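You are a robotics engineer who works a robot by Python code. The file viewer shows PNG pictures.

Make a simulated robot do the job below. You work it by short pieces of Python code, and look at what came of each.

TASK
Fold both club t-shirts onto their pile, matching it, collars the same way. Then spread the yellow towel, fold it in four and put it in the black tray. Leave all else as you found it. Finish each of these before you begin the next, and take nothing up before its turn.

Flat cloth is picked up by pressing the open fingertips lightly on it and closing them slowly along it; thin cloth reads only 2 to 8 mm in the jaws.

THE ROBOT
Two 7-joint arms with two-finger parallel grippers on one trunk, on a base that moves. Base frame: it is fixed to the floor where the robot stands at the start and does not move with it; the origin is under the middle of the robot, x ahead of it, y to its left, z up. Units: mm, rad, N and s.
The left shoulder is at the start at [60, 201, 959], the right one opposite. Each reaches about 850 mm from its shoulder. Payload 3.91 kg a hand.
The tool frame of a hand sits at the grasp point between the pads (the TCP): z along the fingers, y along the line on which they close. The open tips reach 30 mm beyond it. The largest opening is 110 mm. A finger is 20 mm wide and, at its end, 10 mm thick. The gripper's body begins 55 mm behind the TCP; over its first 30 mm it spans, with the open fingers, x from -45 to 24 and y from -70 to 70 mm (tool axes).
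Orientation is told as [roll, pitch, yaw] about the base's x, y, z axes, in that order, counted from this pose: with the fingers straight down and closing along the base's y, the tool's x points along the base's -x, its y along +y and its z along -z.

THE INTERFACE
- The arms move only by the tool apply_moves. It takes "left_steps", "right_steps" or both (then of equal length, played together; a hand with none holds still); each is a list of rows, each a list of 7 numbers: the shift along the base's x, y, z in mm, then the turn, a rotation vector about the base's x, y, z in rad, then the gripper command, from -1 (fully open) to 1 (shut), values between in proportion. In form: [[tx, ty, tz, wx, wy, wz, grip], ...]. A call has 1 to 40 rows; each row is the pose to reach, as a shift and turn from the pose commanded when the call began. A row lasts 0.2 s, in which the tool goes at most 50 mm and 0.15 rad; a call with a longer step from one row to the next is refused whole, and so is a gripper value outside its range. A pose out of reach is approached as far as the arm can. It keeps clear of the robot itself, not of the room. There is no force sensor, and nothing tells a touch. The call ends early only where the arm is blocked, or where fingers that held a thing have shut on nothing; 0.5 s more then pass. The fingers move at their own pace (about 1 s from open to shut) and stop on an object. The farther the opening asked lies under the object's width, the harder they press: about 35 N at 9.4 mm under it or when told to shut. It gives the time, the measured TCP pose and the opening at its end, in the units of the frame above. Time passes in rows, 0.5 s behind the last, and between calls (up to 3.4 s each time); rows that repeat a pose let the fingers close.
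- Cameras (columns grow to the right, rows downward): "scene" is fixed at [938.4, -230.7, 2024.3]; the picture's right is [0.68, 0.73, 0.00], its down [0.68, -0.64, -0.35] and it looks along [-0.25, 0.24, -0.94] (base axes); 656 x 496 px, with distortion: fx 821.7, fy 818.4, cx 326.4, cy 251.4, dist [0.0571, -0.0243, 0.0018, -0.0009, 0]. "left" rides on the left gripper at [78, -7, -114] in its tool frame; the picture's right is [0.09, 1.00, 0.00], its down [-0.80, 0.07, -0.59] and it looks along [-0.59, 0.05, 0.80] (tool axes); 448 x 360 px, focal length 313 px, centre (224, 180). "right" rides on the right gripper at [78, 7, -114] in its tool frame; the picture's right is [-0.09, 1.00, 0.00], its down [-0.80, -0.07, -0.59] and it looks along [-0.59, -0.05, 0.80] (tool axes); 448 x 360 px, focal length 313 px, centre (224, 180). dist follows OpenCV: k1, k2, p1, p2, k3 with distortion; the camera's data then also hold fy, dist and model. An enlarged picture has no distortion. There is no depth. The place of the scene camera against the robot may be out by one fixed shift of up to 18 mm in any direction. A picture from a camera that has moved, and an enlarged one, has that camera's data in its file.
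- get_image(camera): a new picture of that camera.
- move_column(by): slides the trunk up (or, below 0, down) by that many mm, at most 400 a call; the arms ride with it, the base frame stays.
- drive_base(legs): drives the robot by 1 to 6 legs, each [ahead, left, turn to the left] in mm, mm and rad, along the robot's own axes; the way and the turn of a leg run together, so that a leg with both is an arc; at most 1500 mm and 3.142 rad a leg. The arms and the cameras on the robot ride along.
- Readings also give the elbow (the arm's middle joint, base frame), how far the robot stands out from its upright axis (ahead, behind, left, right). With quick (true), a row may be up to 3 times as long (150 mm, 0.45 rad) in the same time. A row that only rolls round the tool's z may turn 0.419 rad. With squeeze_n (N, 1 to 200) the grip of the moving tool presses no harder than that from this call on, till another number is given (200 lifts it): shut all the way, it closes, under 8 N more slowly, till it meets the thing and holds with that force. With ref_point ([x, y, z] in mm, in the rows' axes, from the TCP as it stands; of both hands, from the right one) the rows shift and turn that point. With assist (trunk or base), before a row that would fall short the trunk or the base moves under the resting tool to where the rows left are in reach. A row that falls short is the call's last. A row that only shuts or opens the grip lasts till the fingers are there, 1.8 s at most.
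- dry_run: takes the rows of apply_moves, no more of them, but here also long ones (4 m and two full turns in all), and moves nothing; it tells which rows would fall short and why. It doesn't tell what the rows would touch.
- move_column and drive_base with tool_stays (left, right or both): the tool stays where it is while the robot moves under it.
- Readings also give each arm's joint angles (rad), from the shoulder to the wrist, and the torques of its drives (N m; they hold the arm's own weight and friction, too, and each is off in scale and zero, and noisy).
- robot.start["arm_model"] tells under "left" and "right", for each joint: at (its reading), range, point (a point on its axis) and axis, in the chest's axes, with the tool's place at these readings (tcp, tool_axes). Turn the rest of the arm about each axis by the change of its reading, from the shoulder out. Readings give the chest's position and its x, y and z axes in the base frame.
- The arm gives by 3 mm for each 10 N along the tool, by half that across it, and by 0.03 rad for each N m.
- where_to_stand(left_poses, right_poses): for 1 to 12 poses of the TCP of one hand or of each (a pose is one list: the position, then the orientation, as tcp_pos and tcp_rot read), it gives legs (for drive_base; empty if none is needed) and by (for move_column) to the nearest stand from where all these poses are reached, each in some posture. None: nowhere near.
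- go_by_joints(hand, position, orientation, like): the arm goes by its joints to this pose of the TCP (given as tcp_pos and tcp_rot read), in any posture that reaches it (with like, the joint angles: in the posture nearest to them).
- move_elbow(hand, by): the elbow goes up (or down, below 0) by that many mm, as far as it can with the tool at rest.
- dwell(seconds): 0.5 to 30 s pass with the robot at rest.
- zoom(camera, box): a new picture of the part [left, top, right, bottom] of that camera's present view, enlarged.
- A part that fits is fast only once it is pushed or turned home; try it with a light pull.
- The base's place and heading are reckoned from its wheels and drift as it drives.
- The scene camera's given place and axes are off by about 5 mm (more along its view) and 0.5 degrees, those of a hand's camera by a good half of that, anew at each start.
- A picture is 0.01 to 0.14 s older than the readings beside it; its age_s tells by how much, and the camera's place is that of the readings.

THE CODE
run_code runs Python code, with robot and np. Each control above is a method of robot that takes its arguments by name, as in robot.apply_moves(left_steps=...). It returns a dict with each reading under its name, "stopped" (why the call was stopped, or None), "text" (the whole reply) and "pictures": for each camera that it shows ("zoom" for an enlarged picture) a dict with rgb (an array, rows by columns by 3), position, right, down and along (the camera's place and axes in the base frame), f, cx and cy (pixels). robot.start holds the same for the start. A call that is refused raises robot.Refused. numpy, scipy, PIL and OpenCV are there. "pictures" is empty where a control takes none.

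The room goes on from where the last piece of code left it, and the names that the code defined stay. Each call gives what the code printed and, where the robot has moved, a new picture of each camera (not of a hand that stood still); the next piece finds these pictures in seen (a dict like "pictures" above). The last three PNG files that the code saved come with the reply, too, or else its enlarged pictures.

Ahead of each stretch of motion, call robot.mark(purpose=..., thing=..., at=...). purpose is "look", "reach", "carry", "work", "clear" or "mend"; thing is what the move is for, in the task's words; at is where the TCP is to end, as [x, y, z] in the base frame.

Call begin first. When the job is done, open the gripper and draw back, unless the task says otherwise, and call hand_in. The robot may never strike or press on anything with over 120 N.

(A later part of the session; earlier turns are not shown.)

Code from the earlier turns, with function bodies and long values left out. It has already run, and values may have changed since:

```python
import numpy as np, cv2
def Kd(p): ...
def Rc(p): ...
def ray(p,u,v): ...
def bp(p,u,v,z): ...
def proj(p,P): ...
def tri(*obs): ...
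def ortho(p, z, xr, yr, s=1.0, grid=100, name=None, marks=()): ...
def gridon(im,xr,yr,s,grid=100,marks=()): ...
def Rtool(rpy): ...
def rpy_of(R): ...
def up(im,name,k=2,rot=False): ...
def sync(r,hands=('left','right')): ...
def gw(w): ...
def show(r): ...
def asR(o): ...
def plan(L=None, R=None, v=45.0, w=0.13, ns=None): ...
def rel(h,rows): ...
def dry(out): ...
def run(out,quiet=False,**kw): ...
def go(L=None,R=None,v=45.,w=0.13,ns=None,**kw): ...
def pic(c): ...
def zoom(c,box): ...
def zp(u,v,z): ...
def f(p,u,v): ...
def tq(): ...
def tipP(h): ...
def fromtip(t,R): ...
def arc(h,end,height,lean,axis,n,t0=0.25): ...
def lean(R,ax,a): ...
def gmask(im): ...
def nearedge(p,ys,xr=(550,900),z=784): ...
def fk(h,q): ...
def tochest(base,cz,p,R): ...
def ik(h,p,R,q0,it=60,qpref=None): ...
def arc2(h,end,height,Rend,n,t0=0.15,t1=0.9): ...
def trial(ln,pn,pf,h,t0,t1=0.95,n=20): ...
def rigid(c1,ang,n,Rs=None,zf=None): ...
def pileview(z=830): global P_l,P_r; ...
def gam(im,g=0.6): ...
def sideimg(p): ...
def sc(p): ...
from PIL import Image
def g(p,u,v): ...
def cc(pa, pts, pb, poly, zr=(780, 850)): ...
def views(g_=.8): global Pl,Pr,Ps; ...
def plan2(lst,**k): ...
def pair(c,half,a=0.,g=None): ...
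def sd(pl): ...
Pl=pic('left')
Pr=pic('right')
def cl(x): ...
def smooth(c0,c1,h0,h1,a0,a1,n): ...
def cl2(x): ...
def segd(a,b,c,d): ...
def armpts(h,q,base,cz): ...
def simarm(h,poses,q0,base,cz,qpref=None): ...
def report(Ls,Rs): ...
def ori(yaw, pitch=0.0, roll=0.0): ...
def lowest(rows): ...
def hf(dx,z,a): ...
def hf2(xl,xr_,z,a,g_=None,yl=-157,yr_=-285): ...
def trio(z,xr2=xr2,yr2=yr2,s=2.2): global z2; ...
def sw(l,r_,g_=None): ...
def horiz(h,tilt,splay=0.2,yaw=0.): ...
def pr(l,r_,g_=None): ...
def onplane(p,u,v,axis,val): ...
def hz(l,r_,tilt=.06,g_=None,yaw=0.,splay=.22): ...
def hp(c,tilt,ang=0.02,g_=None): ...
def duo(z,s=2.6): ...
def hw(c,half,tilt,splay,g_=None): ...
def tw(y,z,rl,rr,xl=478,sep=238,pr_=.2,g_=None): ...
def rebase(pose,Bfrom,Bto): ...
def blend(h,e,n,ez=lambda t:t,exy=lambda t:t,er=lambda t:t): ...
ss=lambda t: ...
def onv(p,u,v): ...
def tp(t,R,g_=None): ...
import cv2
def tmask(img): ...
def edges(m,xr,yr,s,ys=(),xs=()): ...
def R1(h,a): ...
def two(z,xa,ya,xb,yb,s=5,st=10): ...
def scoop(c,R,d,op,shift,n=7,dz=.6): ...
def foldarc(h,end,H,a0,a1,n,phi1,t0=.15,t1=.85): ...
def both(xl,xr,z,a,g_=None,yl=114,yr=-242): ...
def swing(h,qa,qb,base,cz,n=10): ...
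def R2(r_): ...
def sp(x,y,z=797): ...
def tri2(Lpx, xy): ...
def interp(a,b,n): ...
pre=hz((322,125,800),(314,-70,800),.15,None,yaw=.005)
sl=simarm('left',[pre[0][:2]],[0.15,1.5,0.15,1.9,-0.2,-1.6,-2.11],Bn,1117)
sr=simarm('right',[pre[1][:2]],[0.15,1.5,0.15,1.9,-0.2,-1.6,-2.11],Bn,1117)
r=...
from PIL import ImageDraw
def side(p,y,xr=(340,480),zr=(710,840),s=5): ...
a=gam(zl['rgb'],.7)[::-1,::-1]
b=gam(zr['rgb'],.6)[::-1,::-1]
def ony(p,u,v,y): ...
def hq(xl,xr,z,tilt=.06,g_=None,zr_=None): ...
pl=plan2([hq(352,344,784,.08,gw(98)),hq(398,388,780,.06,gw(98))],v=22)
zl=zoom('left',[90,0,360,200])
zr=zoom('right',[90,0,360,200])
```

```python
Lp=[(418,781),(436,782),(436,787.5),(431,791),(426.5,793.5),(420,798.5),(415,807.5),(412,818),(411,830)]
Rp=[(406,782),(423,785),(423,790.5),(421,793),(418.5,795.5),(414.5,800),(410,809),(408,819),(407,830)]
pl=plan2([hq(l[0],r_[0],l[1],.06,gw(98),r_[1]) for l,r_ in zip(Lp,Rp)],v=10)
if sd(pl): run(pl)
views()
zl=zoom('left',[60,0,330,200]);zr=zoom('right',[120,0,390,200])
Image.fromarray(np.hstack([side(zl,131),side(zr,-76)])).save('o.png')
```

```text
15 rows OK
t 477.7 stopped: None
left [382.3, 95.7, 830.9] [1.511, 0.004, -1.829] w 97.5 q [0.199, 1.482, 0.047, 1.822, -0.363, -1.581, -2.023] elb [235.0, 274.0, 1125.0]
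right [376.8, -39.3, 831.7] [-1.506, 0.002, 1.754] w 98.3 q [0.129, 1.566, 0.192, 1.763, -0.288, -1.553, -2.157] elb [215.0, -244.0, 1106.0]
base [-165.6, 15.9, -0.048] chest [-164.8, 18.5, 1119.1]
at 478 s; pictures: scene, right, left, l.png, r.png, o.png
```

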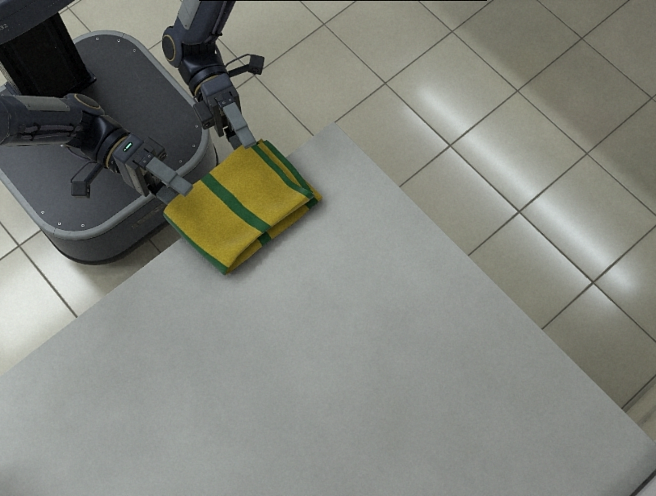

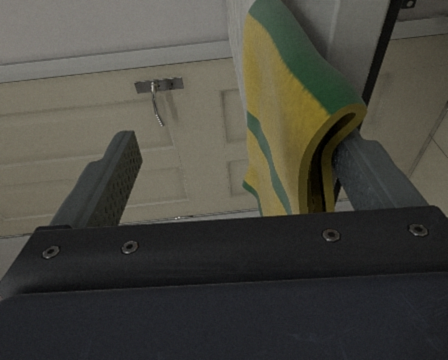

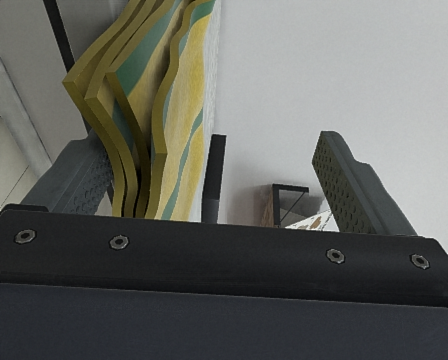

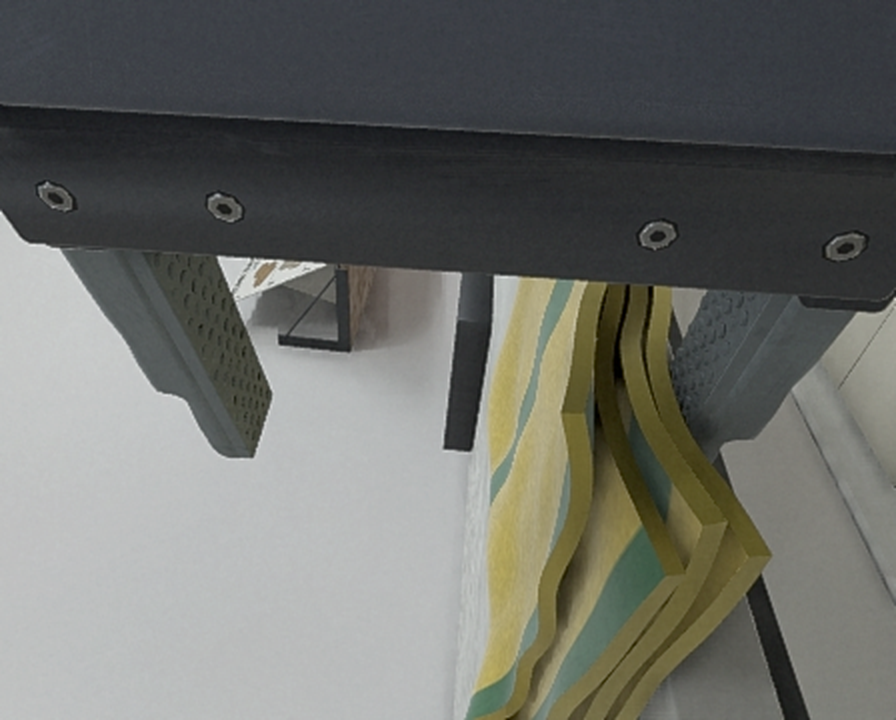

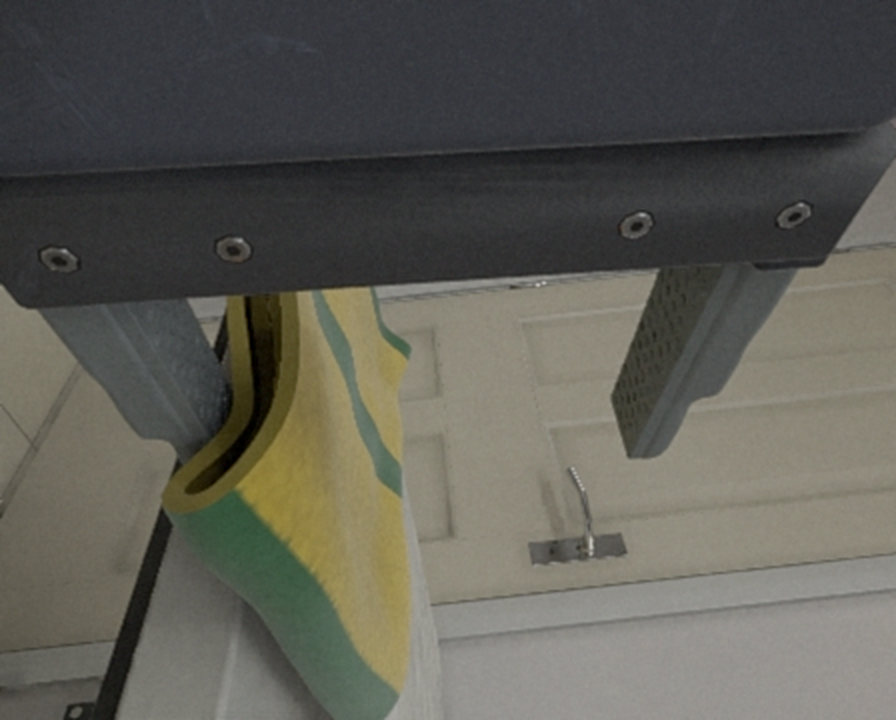

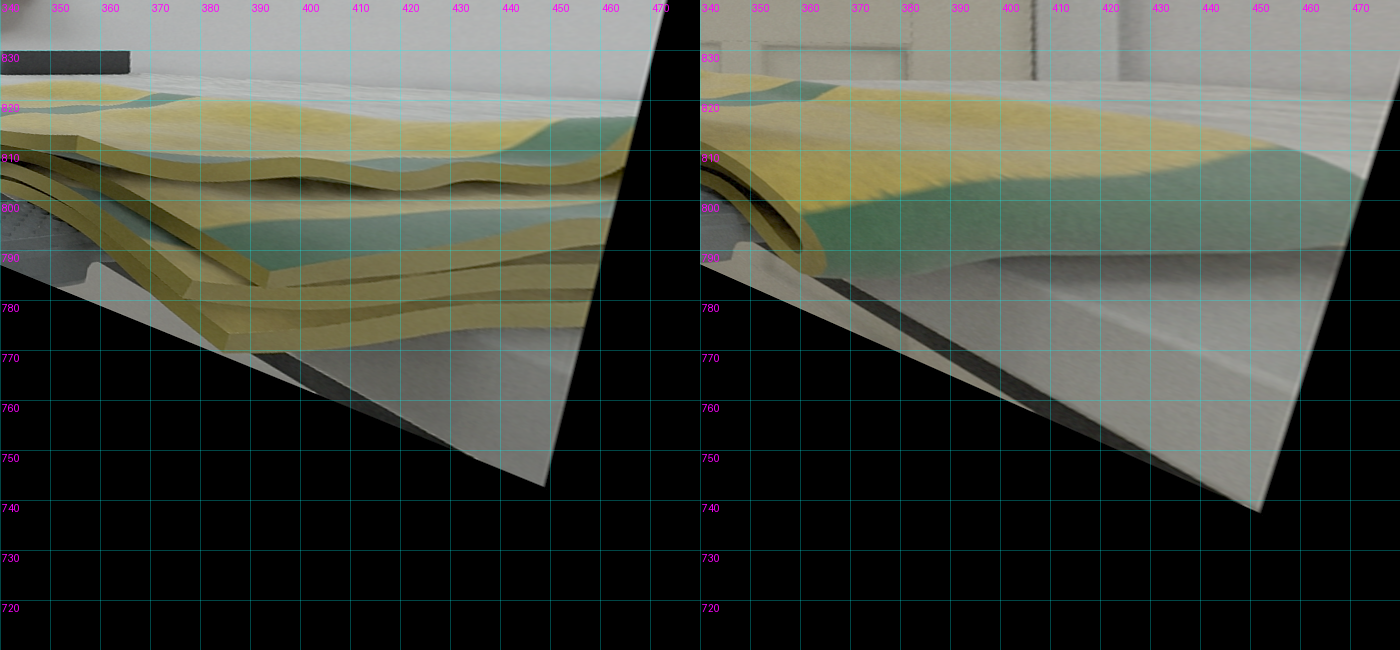

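```python
rows=[];n=6
for j in range(1,n+2):
    k=max(.03,(j-1)/n);op=98*max(0,1-j/n)
    z=830-min(40,47*k)-(1.1 if j==n+1 else 0)
    rows.append(hq(411+1*k+.3*j,407+1*k+.3*j,z,.06,gw(op)))
pl=plan2(rows,v=45)
if sd(pl): run(pl)
views()
```

```text
7 rows OK
t 479.7 stopped: None
left [385.3, 95.2, 790.5] [1.515, 0.002, -1.829] w 9.6 q [0.222, 1.587, 0.03, 1.705, -0.394, -1.574, -2.004] elb [235.0, 269.0, 1086.0]
right [380.0, -39.0, 790.6] [-1.511, 0.009, 1.754] w 9.6 q [0.134, 1.665, 0.152, 1.644, -0.318, -1.548, -2.121] elb [214.0, -233.0, 1071.0]
base [-165.6, 15.9, -0.048] chest [-164.9, 18.5, 1116.4]
at 480 s; pictures: scene, right, left, l.png, r.png
```

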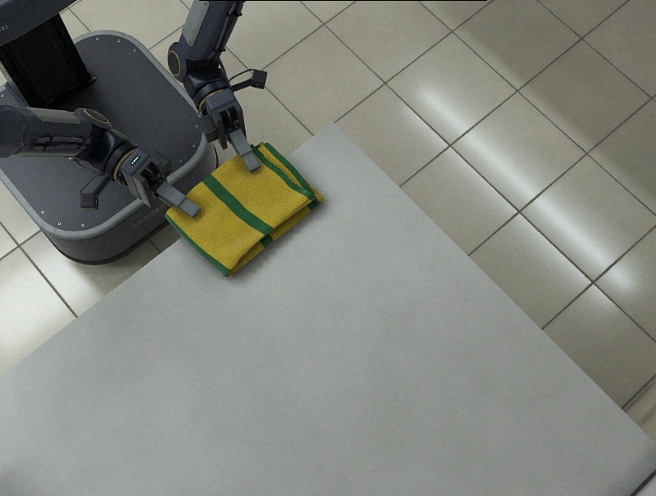

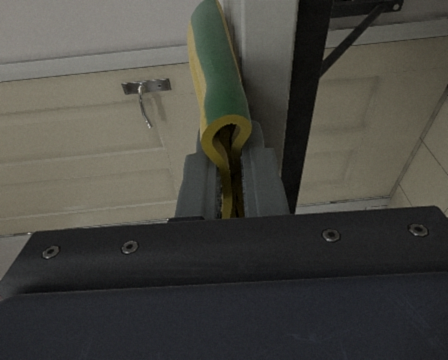

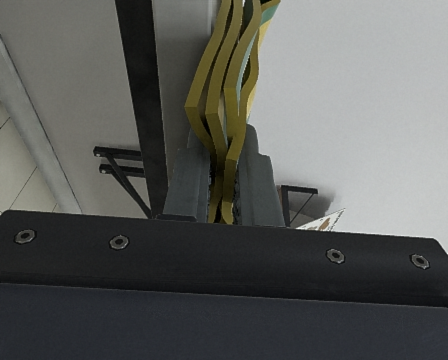

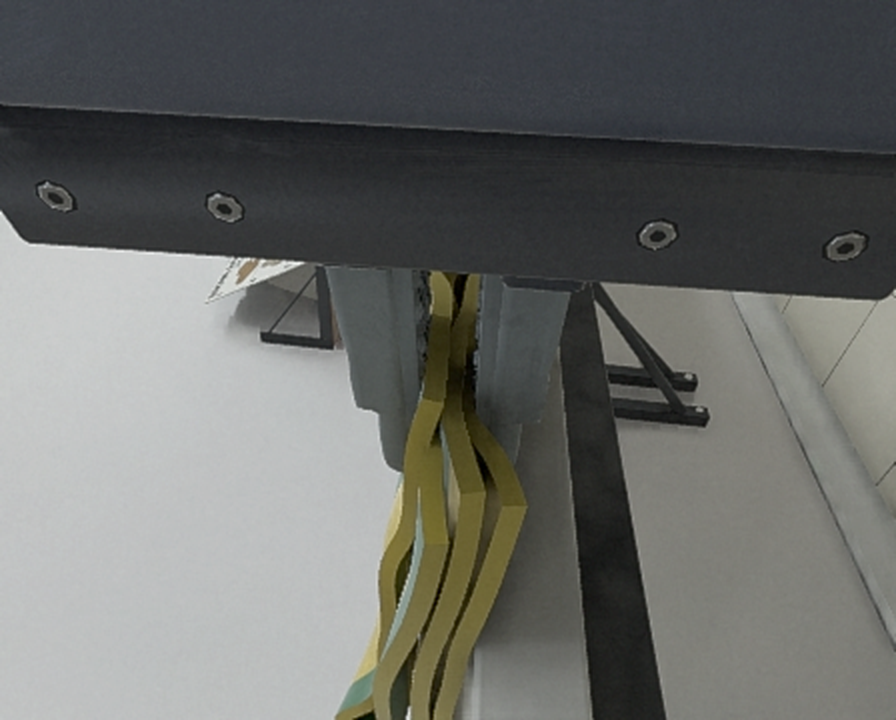

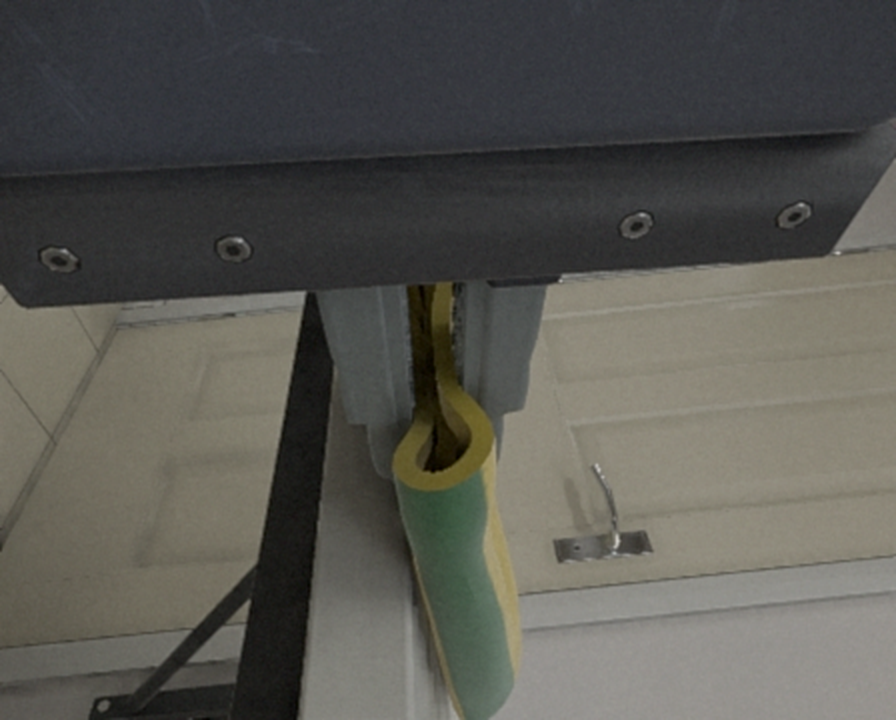

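```python
print(tipP('left'),tipP('right'))
dv=tipP('left')-tipP('right');HALF=np.linalg.norm(dv)/2;ANG0=-np.arctan2(dv[0],dv[1]);print(HALF,ANG0)
def hc(c,tilt,ang=None,g_=None):
    ang=ANG0 if ang is None else ang
    c=np.array(c,float);d=HALF*np.array([-np.sin(ang),np.cos(ang),0])
    return hz(c+d,c-d,tilt,g_,yaw=.005+ang-ANG0)
B4=(175,-627,-.04)
path=[hc((860,-627,1045),.4),hc((930,-627,1000),.4),hc((1000,-627,930),.45),hc((1000,-627,900),.5),hc((950,-627,865),.6),hc((905,-627,835),.72),hc((870,-627,870),.7),hc((800,-627,980),.6)]
for cz in (1117,1144):
    report(simarm('left',[p[0][:2] for p in path],[0.0,0.9,0.1,1.5,0.1,-0.5,-2.15],B4,cz),simarm('right',[p[1][:2] for p in path],[0.0,0.9,0.1,1.5,0.1,-0.5,-2.2],B4,cz))
```

```text
[414.1  88.  788.9] [410.1 -34.  788.9]
61.032778078668514 -0.03277514440407577
L [-0.1   0.76  0.08  1.75  0.25 -0.5  -2.17] 0 0.0 elb [ 477. -376. 1357.] | R [-0.25  0.82  0.05  1.7   0.42 -0.54 -2.26] 0 0.0 elb [ 467. -862. 1354.] d 134
L [-0.04  0.98  0.1   1.45  0.17 -0.42 -2.16] 0 0.0 elb [ 526. -386. 1299.] | R [-0.19  1.04  0.05  1.4   0.36 -0.44 -2.26] 0 0.0 elb [ 514. -849. 1296.] d 134
L [-0.02  1.26  0.07  1.03  0.15 -0.23 -2.17] 0 0.0 elb [ 567. -410. 1216.] | R [-0.17  1.33 -0.03  0.95  0.43 -0.23 -2.29] 0 0.0 elb [ 552. -818. 1212.] d 134
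L [-0.02  1.32  0.04  0.98  0.18 -0.18 -2.17] 0 0.0 elb [ 572. -420. 1201.] | R [-0.19  1.39 -0.09  0.9   0.49 -0.18 -2.3 ] 0 0.0 elb [ 556. -806. 1196.] d 134
L [-0.05  1.26 -0.02  1.18  0.23 -0.24 -2.16] 0 0.0 elb [ 567. -422. 1219.] | R [-0.2   1.33 -0.09  1.11  0.5  -0.24 -2.29] 0 0.0 elb [ 551. -811. 1215.] d 133
L [-0.11  1.24 -0.1   1.31  0.31 -0.22 -2.16] 0 0.0 elb [ 562. -435. 1234.] | R [-0.25  1.3  -0.15  1.24  0.58 -0.22 -2.3 ] 0 0.0 elb [ 546. -800. 1229.] d 132
L [-0.13  1.1  -0.07  1.51  0.3  -0.32 -2.15] 0 0.0 elb [ 543. -424. 1275.] | R [-0.25  1.16 -0.09  1.46  0.53 -0.33 -2.28] 0 0.0 elb [ 529. -817. 1270.] d 132
L [-0.22  0.76 -0.06  1.89  0.34 -0.45 -2.15] 0 0.0 elb [ 472. -401. 1365.] | R [-0.33  0.82 -0.04  1.84  0.54 -0.49 -2.27] 0 0.0 elb [ 462. -844. 1361.] d 133
L [-0.07  0.82  0.1   1.75  0.19 -0.56 -2.15] 0 0.0 elb [ 493. -375. 1367.] | R [-0.21  0.88  0.08  1.7   0.36 -0.59 -2.23] 0 0.0 elb [ 482. -864. 1364.] d 134
L [-0.01  1.04  0.11  1.44  0.12 -0.46 -2.14] 0 0.0 elb [ 537. -385. 1308.] | R [-0.16  1.1   0.07  1.38  0.3  -0.48 -2.23] 0 0.0 elb [ 525. -852. 1305.] d 134
L [ 0.01  1.32  0.1   1.    0.09 -0.25 -2.14] 0 0.0 elb [ 573. -409. 1223.] | R [-0.14  1.39  0.    0.92  0.36 -0.26 -2.27] 0 0.0 elb [ 558. -820. 1218.] d 134
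L [ 0.    1.38  0.06  0.94  0.12 -0.2  -2.14] 0 0.0 elb [ 577. -418. 1206.] | R [-0.16  1.45 -0.06  0.86  0.43 -0.2  -2.28] 0 0.0 elb [ 561. -809. 1201.] d 134
L [-0.02  1.33  0.    1.14  0.18 -0.26 -2.14] 0 0.0 elb [ 573. -421. 1224.] | R [-0.16  1.39 -0.06  1.07  0.44 -0.27 -2.27] 0 0.0 elb [ 557. -813. 1219.] d 133
L [-0.08  1.3  -0.07  1.27  0.26 -0.25 -2.14] 0 0.0 elb [ 569. -433. 1238.] | R [-0.21  1.36 -0.12  1.2   0.52 -0.25 -2.27] 0 0.0 elb [ 553. -803. 1234.] d 132
L [-0.09  1.17 -0.05  1.49  0.26 -0.35 -2.13] 0 0.0 elb [ 554. -422. 1280.] | R [-0.21  1.23 -0.06  1.43  0.48 -0.37 -2.26] 0 0.0 elb [ 540. -820. 1275.] d 132
L [-0.17  0.83 -0.02  1.89  0.29 -0.52 -2.12] 0 0.0 elb [ 491. -400. 1374.] | R [-0.28  0.89 -0.01  1.84  0.47 -0.55 -2.23] 0 0.0 elb [ 480. -847. 1369.] d 133
at 480 s; pictures: none, as the robot has not moved
```

```python
robot.mark(purpose="carry",thing="folded yellow towel into the black tray",at=[880,-560,855])
pl=plan2([hc((413,27,803),.08),hc((428,27,840),.18),hc((462,27,895),.3),hc((492,27,950),.38),hc((505,27,1000),.4)],v=24)
if sd(pl): run(pl)
views()
zs=zoom('scene',[120,60,380,290]);b=gam(zs['rgb'],.7);Image.fromarray(b).resize((b.shape[1]*2,b.shape[0]*2),Image.BICUBIC).save('b.png')
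```

```text
12 rows OK
t 482.7 stopped: None
left [480.4, 94.4, 1012.2] [1.171, 0.002, -1.829] w 9.6 q [-0.009, 0.824, 0.133, 1.815, 0.141, -0.63, -2.135] elb [153.0, 281.0, 1334.0]
right [475.8, -38.4, 1012.1] [-1.171, 0.005, 1.758] w 9.6 q [-0.052, 0.942, 0.312, 1.735, 0.396, -0.714, -2.423] elb [153.0, -253.0, 1309.0]
base [-165.6, 15.9, -0.048] chest [-164.7, 18.5, 1117.5]
at 483 s; pictures: scene, right, left, l.png, r.png, b.png
```

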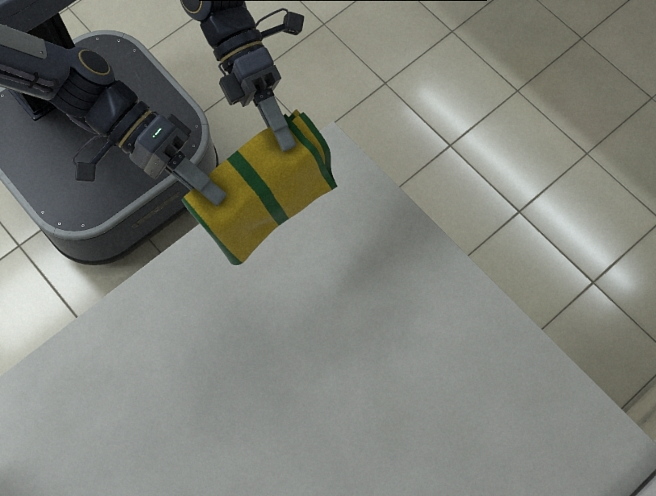

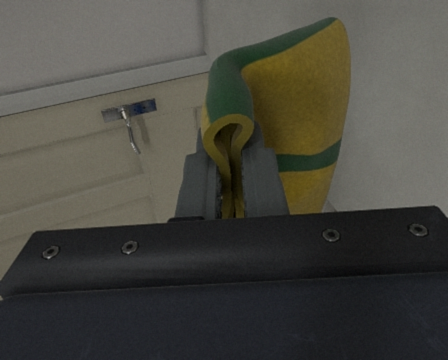

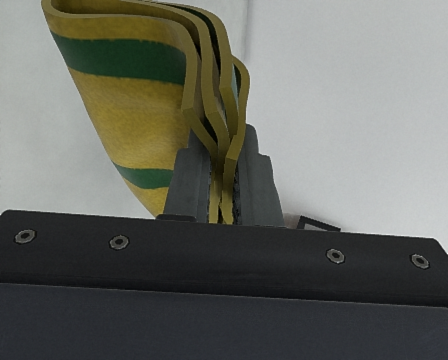

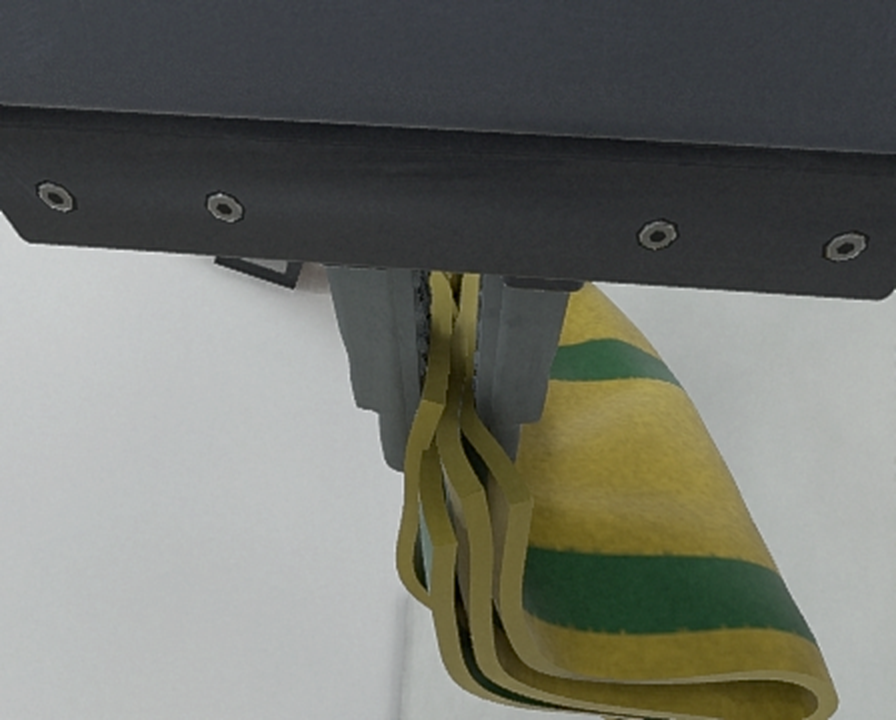

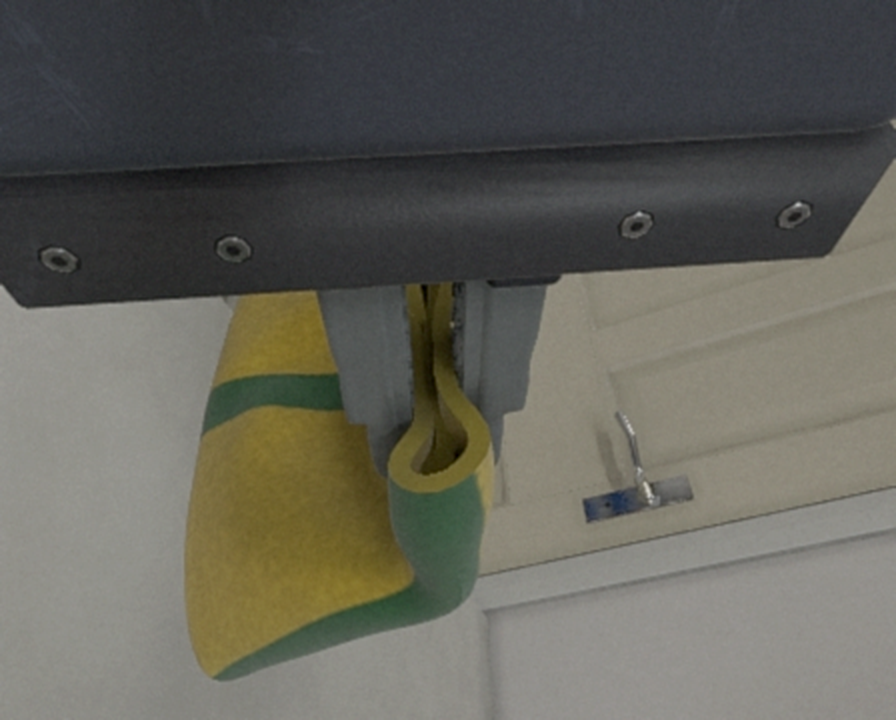

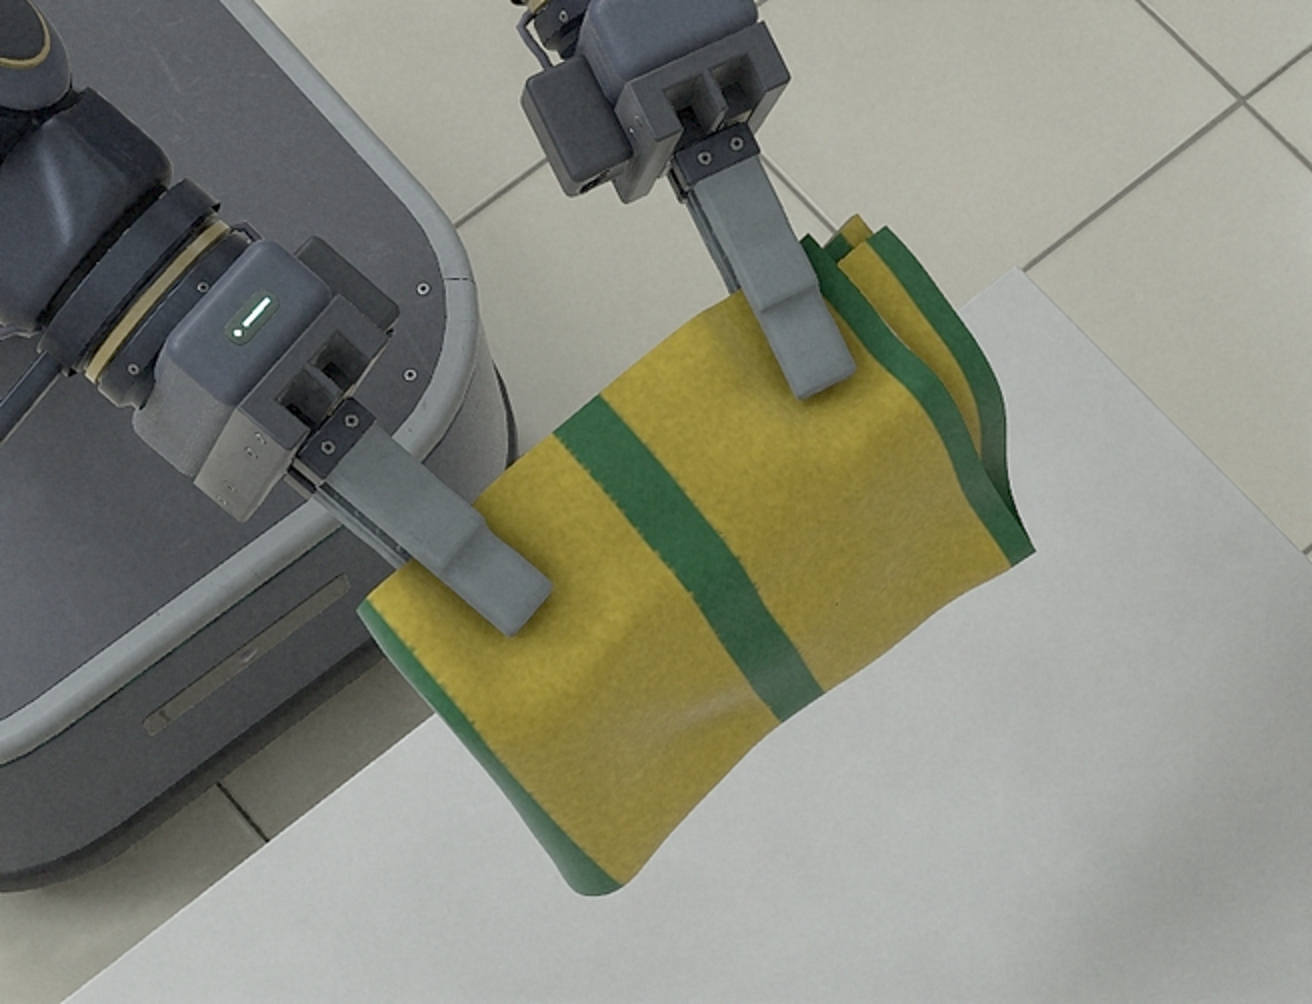

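```python
r=robot.drive_base(legs=[[366,-640,0.003]]);sync(r);show(r)
views();print(tipP('left'),tipP('right'))
xr9,yr9=(720,1120),(-820,-440)
def trayv(z,s=2):
    Image.fromarray(np.hstack([gridon(gam(ortho(p,z,xr9,yr9,s),.55),xr9,yr9,s,20) for p in (Pl,Pr)])).save('o.png')
trayv(825)
```

```text
t 488.3 stopped: None
left [800.3, -565.0, 1011.6] [1.171, 0.0, -1.847] w 9.6 q [-0.007, 0.826, 0.133, 1.815, 0.138, -0.63, -2.133] elb [477.0, -372.0, 1334.0]
right [793.3, -698.4, 1011.8] [-1.171, 0.005, 1.738] w 9.6 q [-0.052, 0.942, 0.312, 1.735, 0.394, -0.714, -2.423] elb [466.0, -907.0, 1309.0]
base [150.3, -629.2, -0.068] chest [153.7, -630.0, 1117.5]
[ 826.88680713 -572.535992    999.92307784] [ 820.55853871 -693.85852833 1000.1232238 ]
at 488 s; pictures: scene, right, left, l.png, r.png, o.png
```

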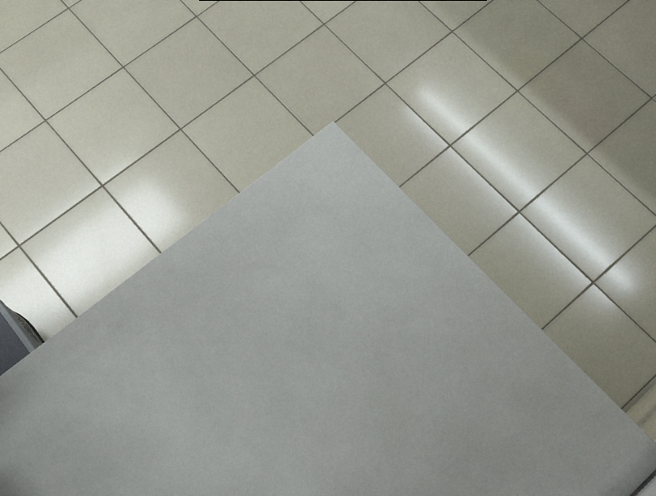

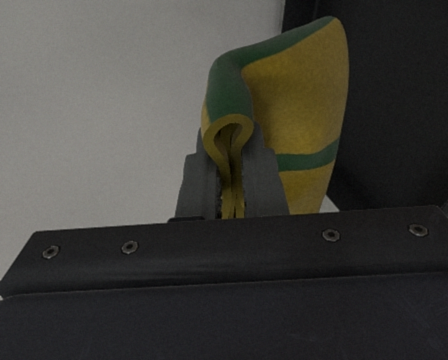

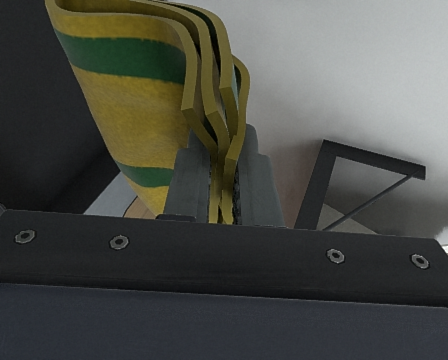

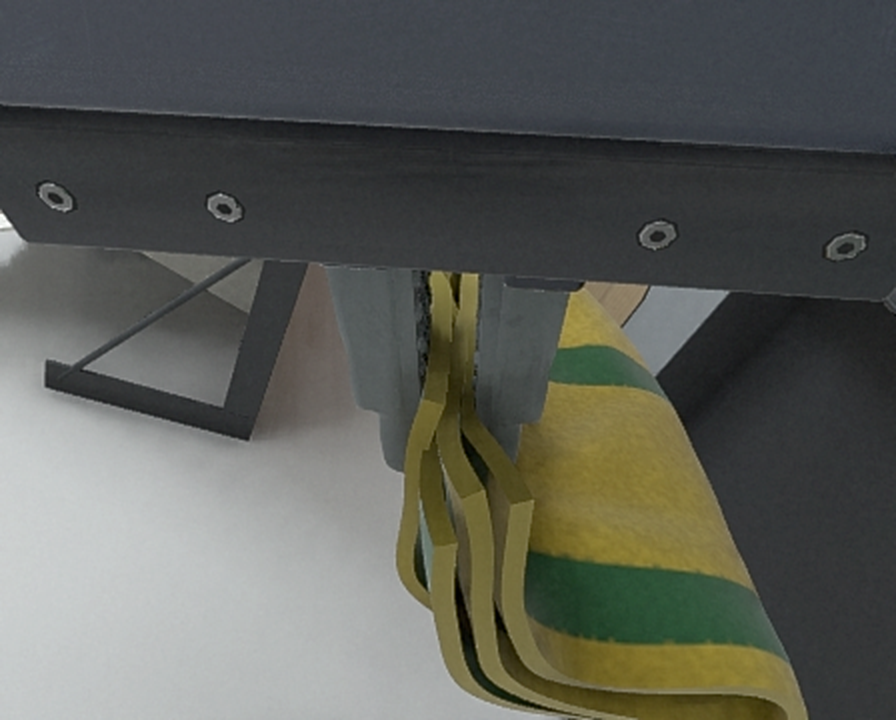

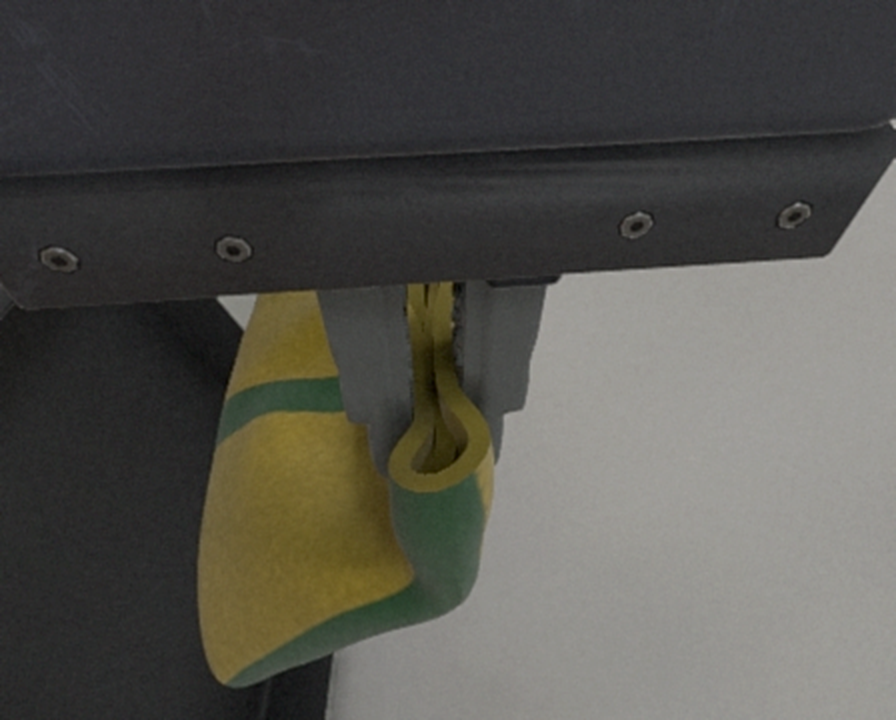

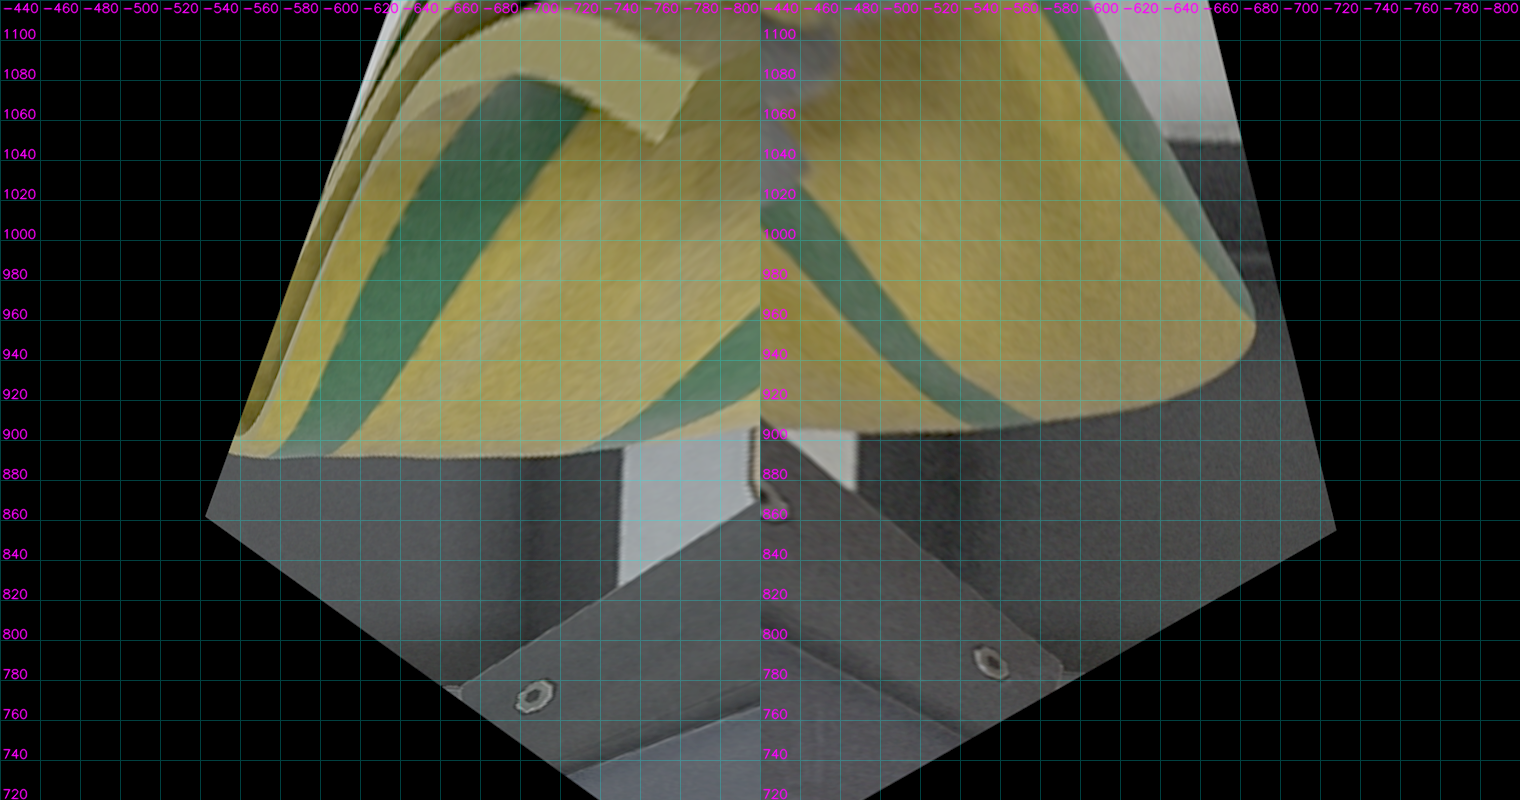

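```python
A=-.03
path=[hc((895,-625,985),.38,A),hc((955,-625,950),.36,A),hc((976,-625,912),.36,A),hc((974,-625,894),.38,A),hc((955,-624.5,878),.44,A),hc((935,-624,866),.52,A)]
Bn=(150.3,-629.2,-.068)
report(simarm('left',[p[0][:2] for p in path],r['left_joint angles'],Bn,1117),simarm('right',[p[1][:2] for p in path],r['right_joint angles'],Bn,1117))
pl=plan2(path,v=20)
if sd(pl): run(pl)
views();trayv(790)
```

```text
L [ 0.03  0.97  0.13  1.53  0.1  -0.51 -2.13] 0 0.0 elb [ 509. -379. 1294.] | R [-0.06  1.11  0.29  1.41  0.37 -0.55 -2.47] 0 0.0 elb [ 496. -889. 1266.] d 134
L [ 0.07  1.17  0.15  1.23  0.01 -0.42 -2.11] 0 0.0 elb [ 539. -388. 1235.] | R [-0.06  1.31  0.28  1.09  0.32 -0.43 -2.48] 0 0.0 elb [ 522. -869. 1207.] d 134
L [ 0.1   1.3   0.18  1.07 -0.06 -0.38 -2.09] 0 0.0 elb [ 553. -392. 1192.] | R [-0.04  1.44  0.29  0.91  0.26 -0.37 -2.47] 0 0.0 elb [ 532. -859. 1164.] d 134
L [ 0.11  1.33  0.18  1.06 -0.06 -0.38 -2.09] 0 0.0 elb [ 555. -394. 1182.] | R [-0.04  1.47  0.29  0.89  0.26 -0.37 -2.47] 0 0.0 elb [ 533. -856. 1154.] d 134
L [ 0.09  1.31  0.14  1.13  0.   -0.38 -2.11] 0 0.0 elb [ 553. -397. 1191.] | R [-0.05  1.44  0.25  0.97  0.34 -0.38 -2.49] 0 0.0 elb [ 532. -856. 1165.] d 134
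L [ 0.05  1.27  0.08  1.2   0.09 -0.34 -2.13] 0 0.0 elb [ 550. -404. 1206.] | R [-0.09  1.4   0.18  1.05  0.47 -0.35 -2.53] 0 0.0 elb [ 529. -850. 1182.] d 133
16 rows OK
t 493.9 stopped: None
left [911.7, -556.6, 881.4] [1.052, 0.0, -1.824] w 9.6 q [0.051, 1.26, 0.08, 1.208, 0.098, -0.354, -2.136] elb [548.0, -403.0, 1209.0]
right [907.1, -689.7, 881.7] [-1.052, 0.0, 1.759] w 9.6 q [-0.089, 1.382, 0.164, 1.072, 0.447, -0.36, -2.494] elb [528.0, -850.0, 1187.0]
base [150.3, -629.3, -0.068] chest [154.3, -629.9, 1117.3]
at 494 s; pictures: scene, right, left, l.png, r.png, o.png
```

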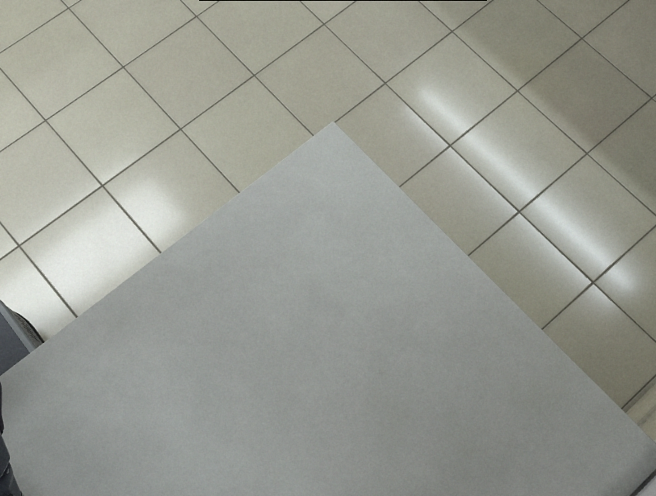

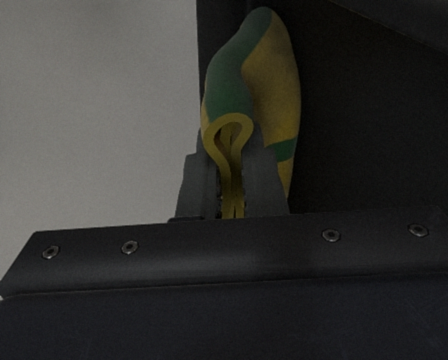

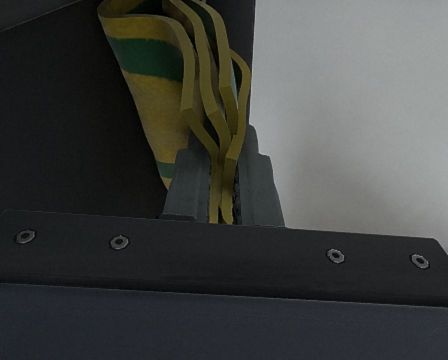

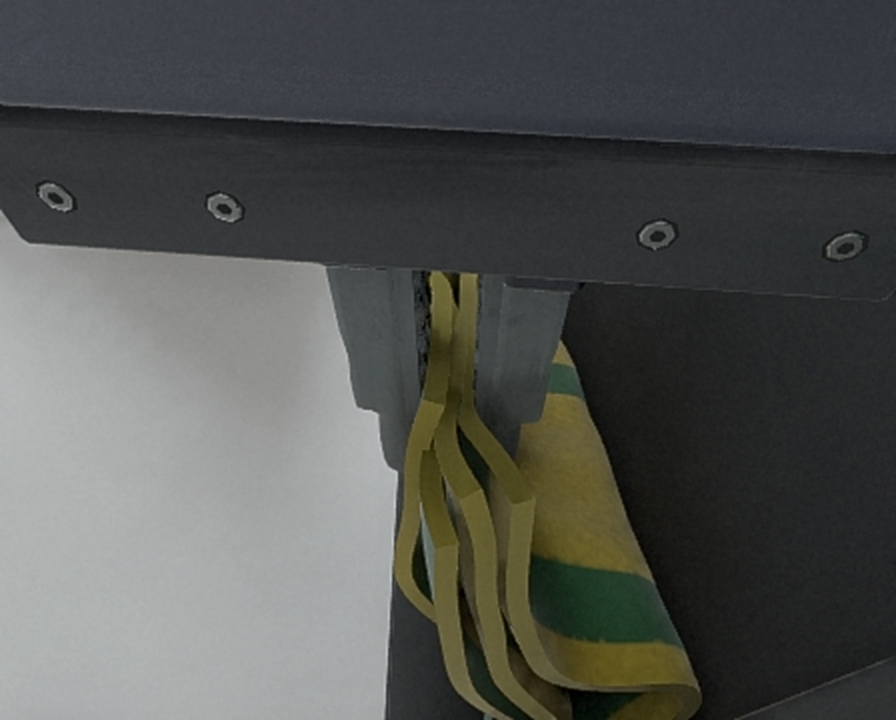

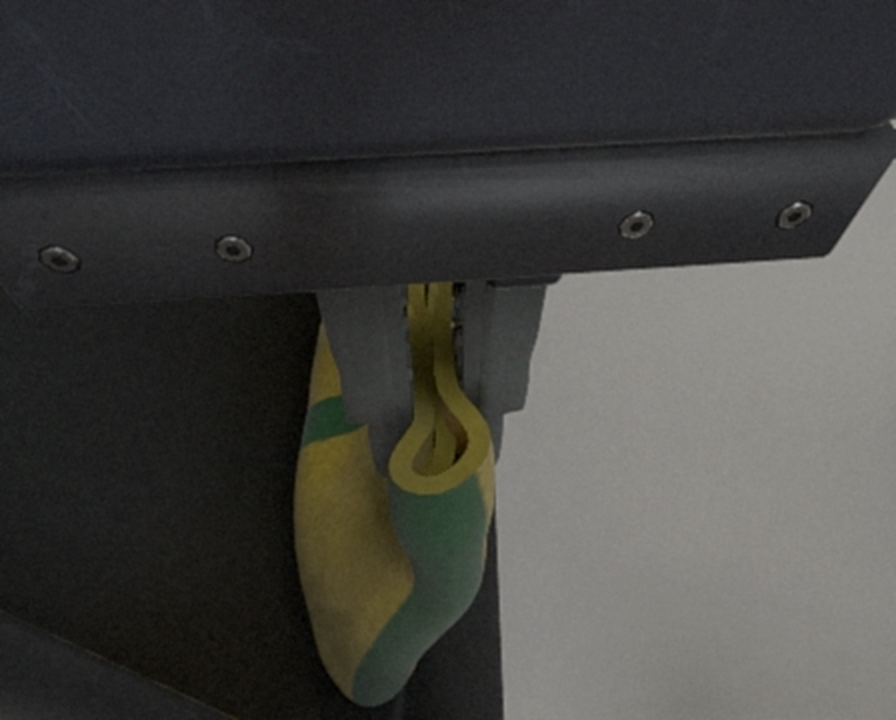

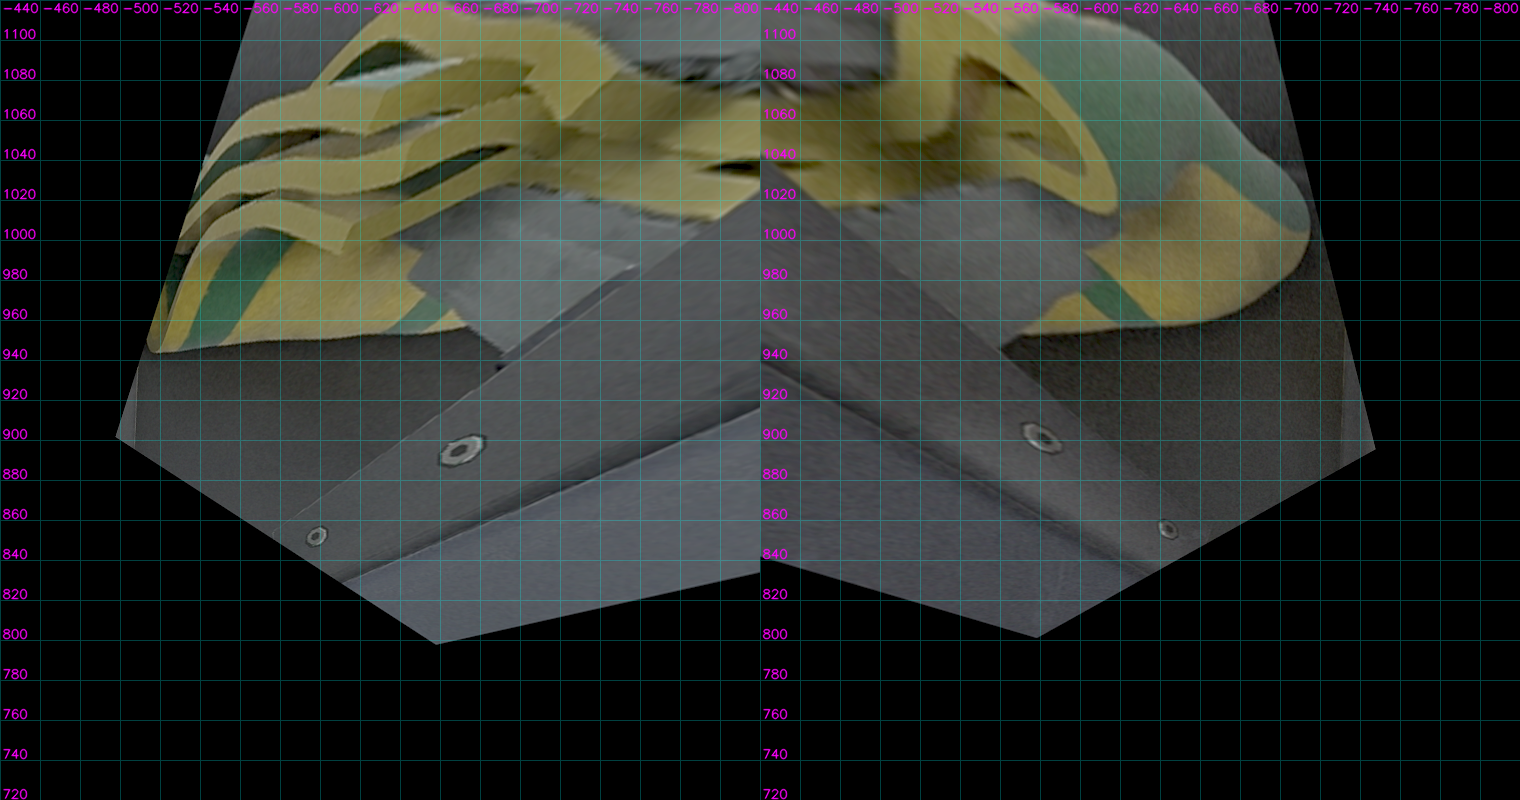

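```python
print(Pl['position'],Pr['position'])
for uv in [(523,505),(520,600),(545,665),(600,688),(690,688),(700,705)]:
    print('L',uv,[ony(*f(Pl,*uv),y).round().tolist() for y in (-514,-520)])
for uv in [(395,470),(412,580),(380,625),(355,690),(375,705),(420,660),(480,590)]:
    print('R',uv,[ony(*f(Pr,*uv),y).round().tolist() for y in (-718,-724)])
zl=zoom('left',[70,0,290,176]);zr=zoom('right',[160,0,380,176])
a=gam(zl['rgb'],.55)[::-1,::-1];b=gam(zr['rgb'],.45)[::-1,::-1]
Image.fromarray(np.hstack([np.rot90(a,-1),np.rot90(b,1)])).resize((4*a.shape[0],2*a.shape[1]),Image.BICUBIC).save('z.png')
Image.fromarray(np.hstack([side(zl,-517,(880,1040),(770,900),4),side(zr,-722,(880,1040),(770,900),4)])).save('o.png')
```

```text
[ 832.4 -455.8  931. ] [ 822.3 -785.4  932.9]
L (523, 505) [[895.0, -514.0, 879.0], [902.0, -520.0, 873.0]]
L (520, 600) [[920.0, -514.0, 862.0], [929.0, -520.0, 855.0]]
L (545, 665) [[941.0, -514.0, 842.0], [952.0, -520.0, 833.0]]
L (600, 688) [[945.0, -514.0, 823.0], [957.0, -520.0, 812.0]]
L (690, 688) [[936.0, -514.0, 803.0], [947.0, -520.0, 790.0]]
L (700, 705) [[943.0, -514.0, 793.0], [954.0, -520.0, 779.0]]
R (395, 470) [[898.0, -718.0, 877.0], [891.0, -724.0, 882.0]]
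R (412, 580) [[935.0, -718.0, 857.0], [925.0, -724.0, 864.0]]
R (380, 625) [[952.0, -718.0, 837.0], [941.0, -724.0, 846.0]]
R (355, 690) [[988.0, -718.0, 803.0], [973.0, -724.0, 815.0]]
R (375, 705) [[1002.0, -718.0, 801.0], [986.0, -724.0, 812.0]]
R (420, 660) [[977.0, -718.0, 834.0], [963.0, -724.0, 842.0]]
R (480, 590) [[947.0, -718.0, 869.0], [936.0, -724.0, 874.0]]
at 494 s; pictures: z.png, o.png
```

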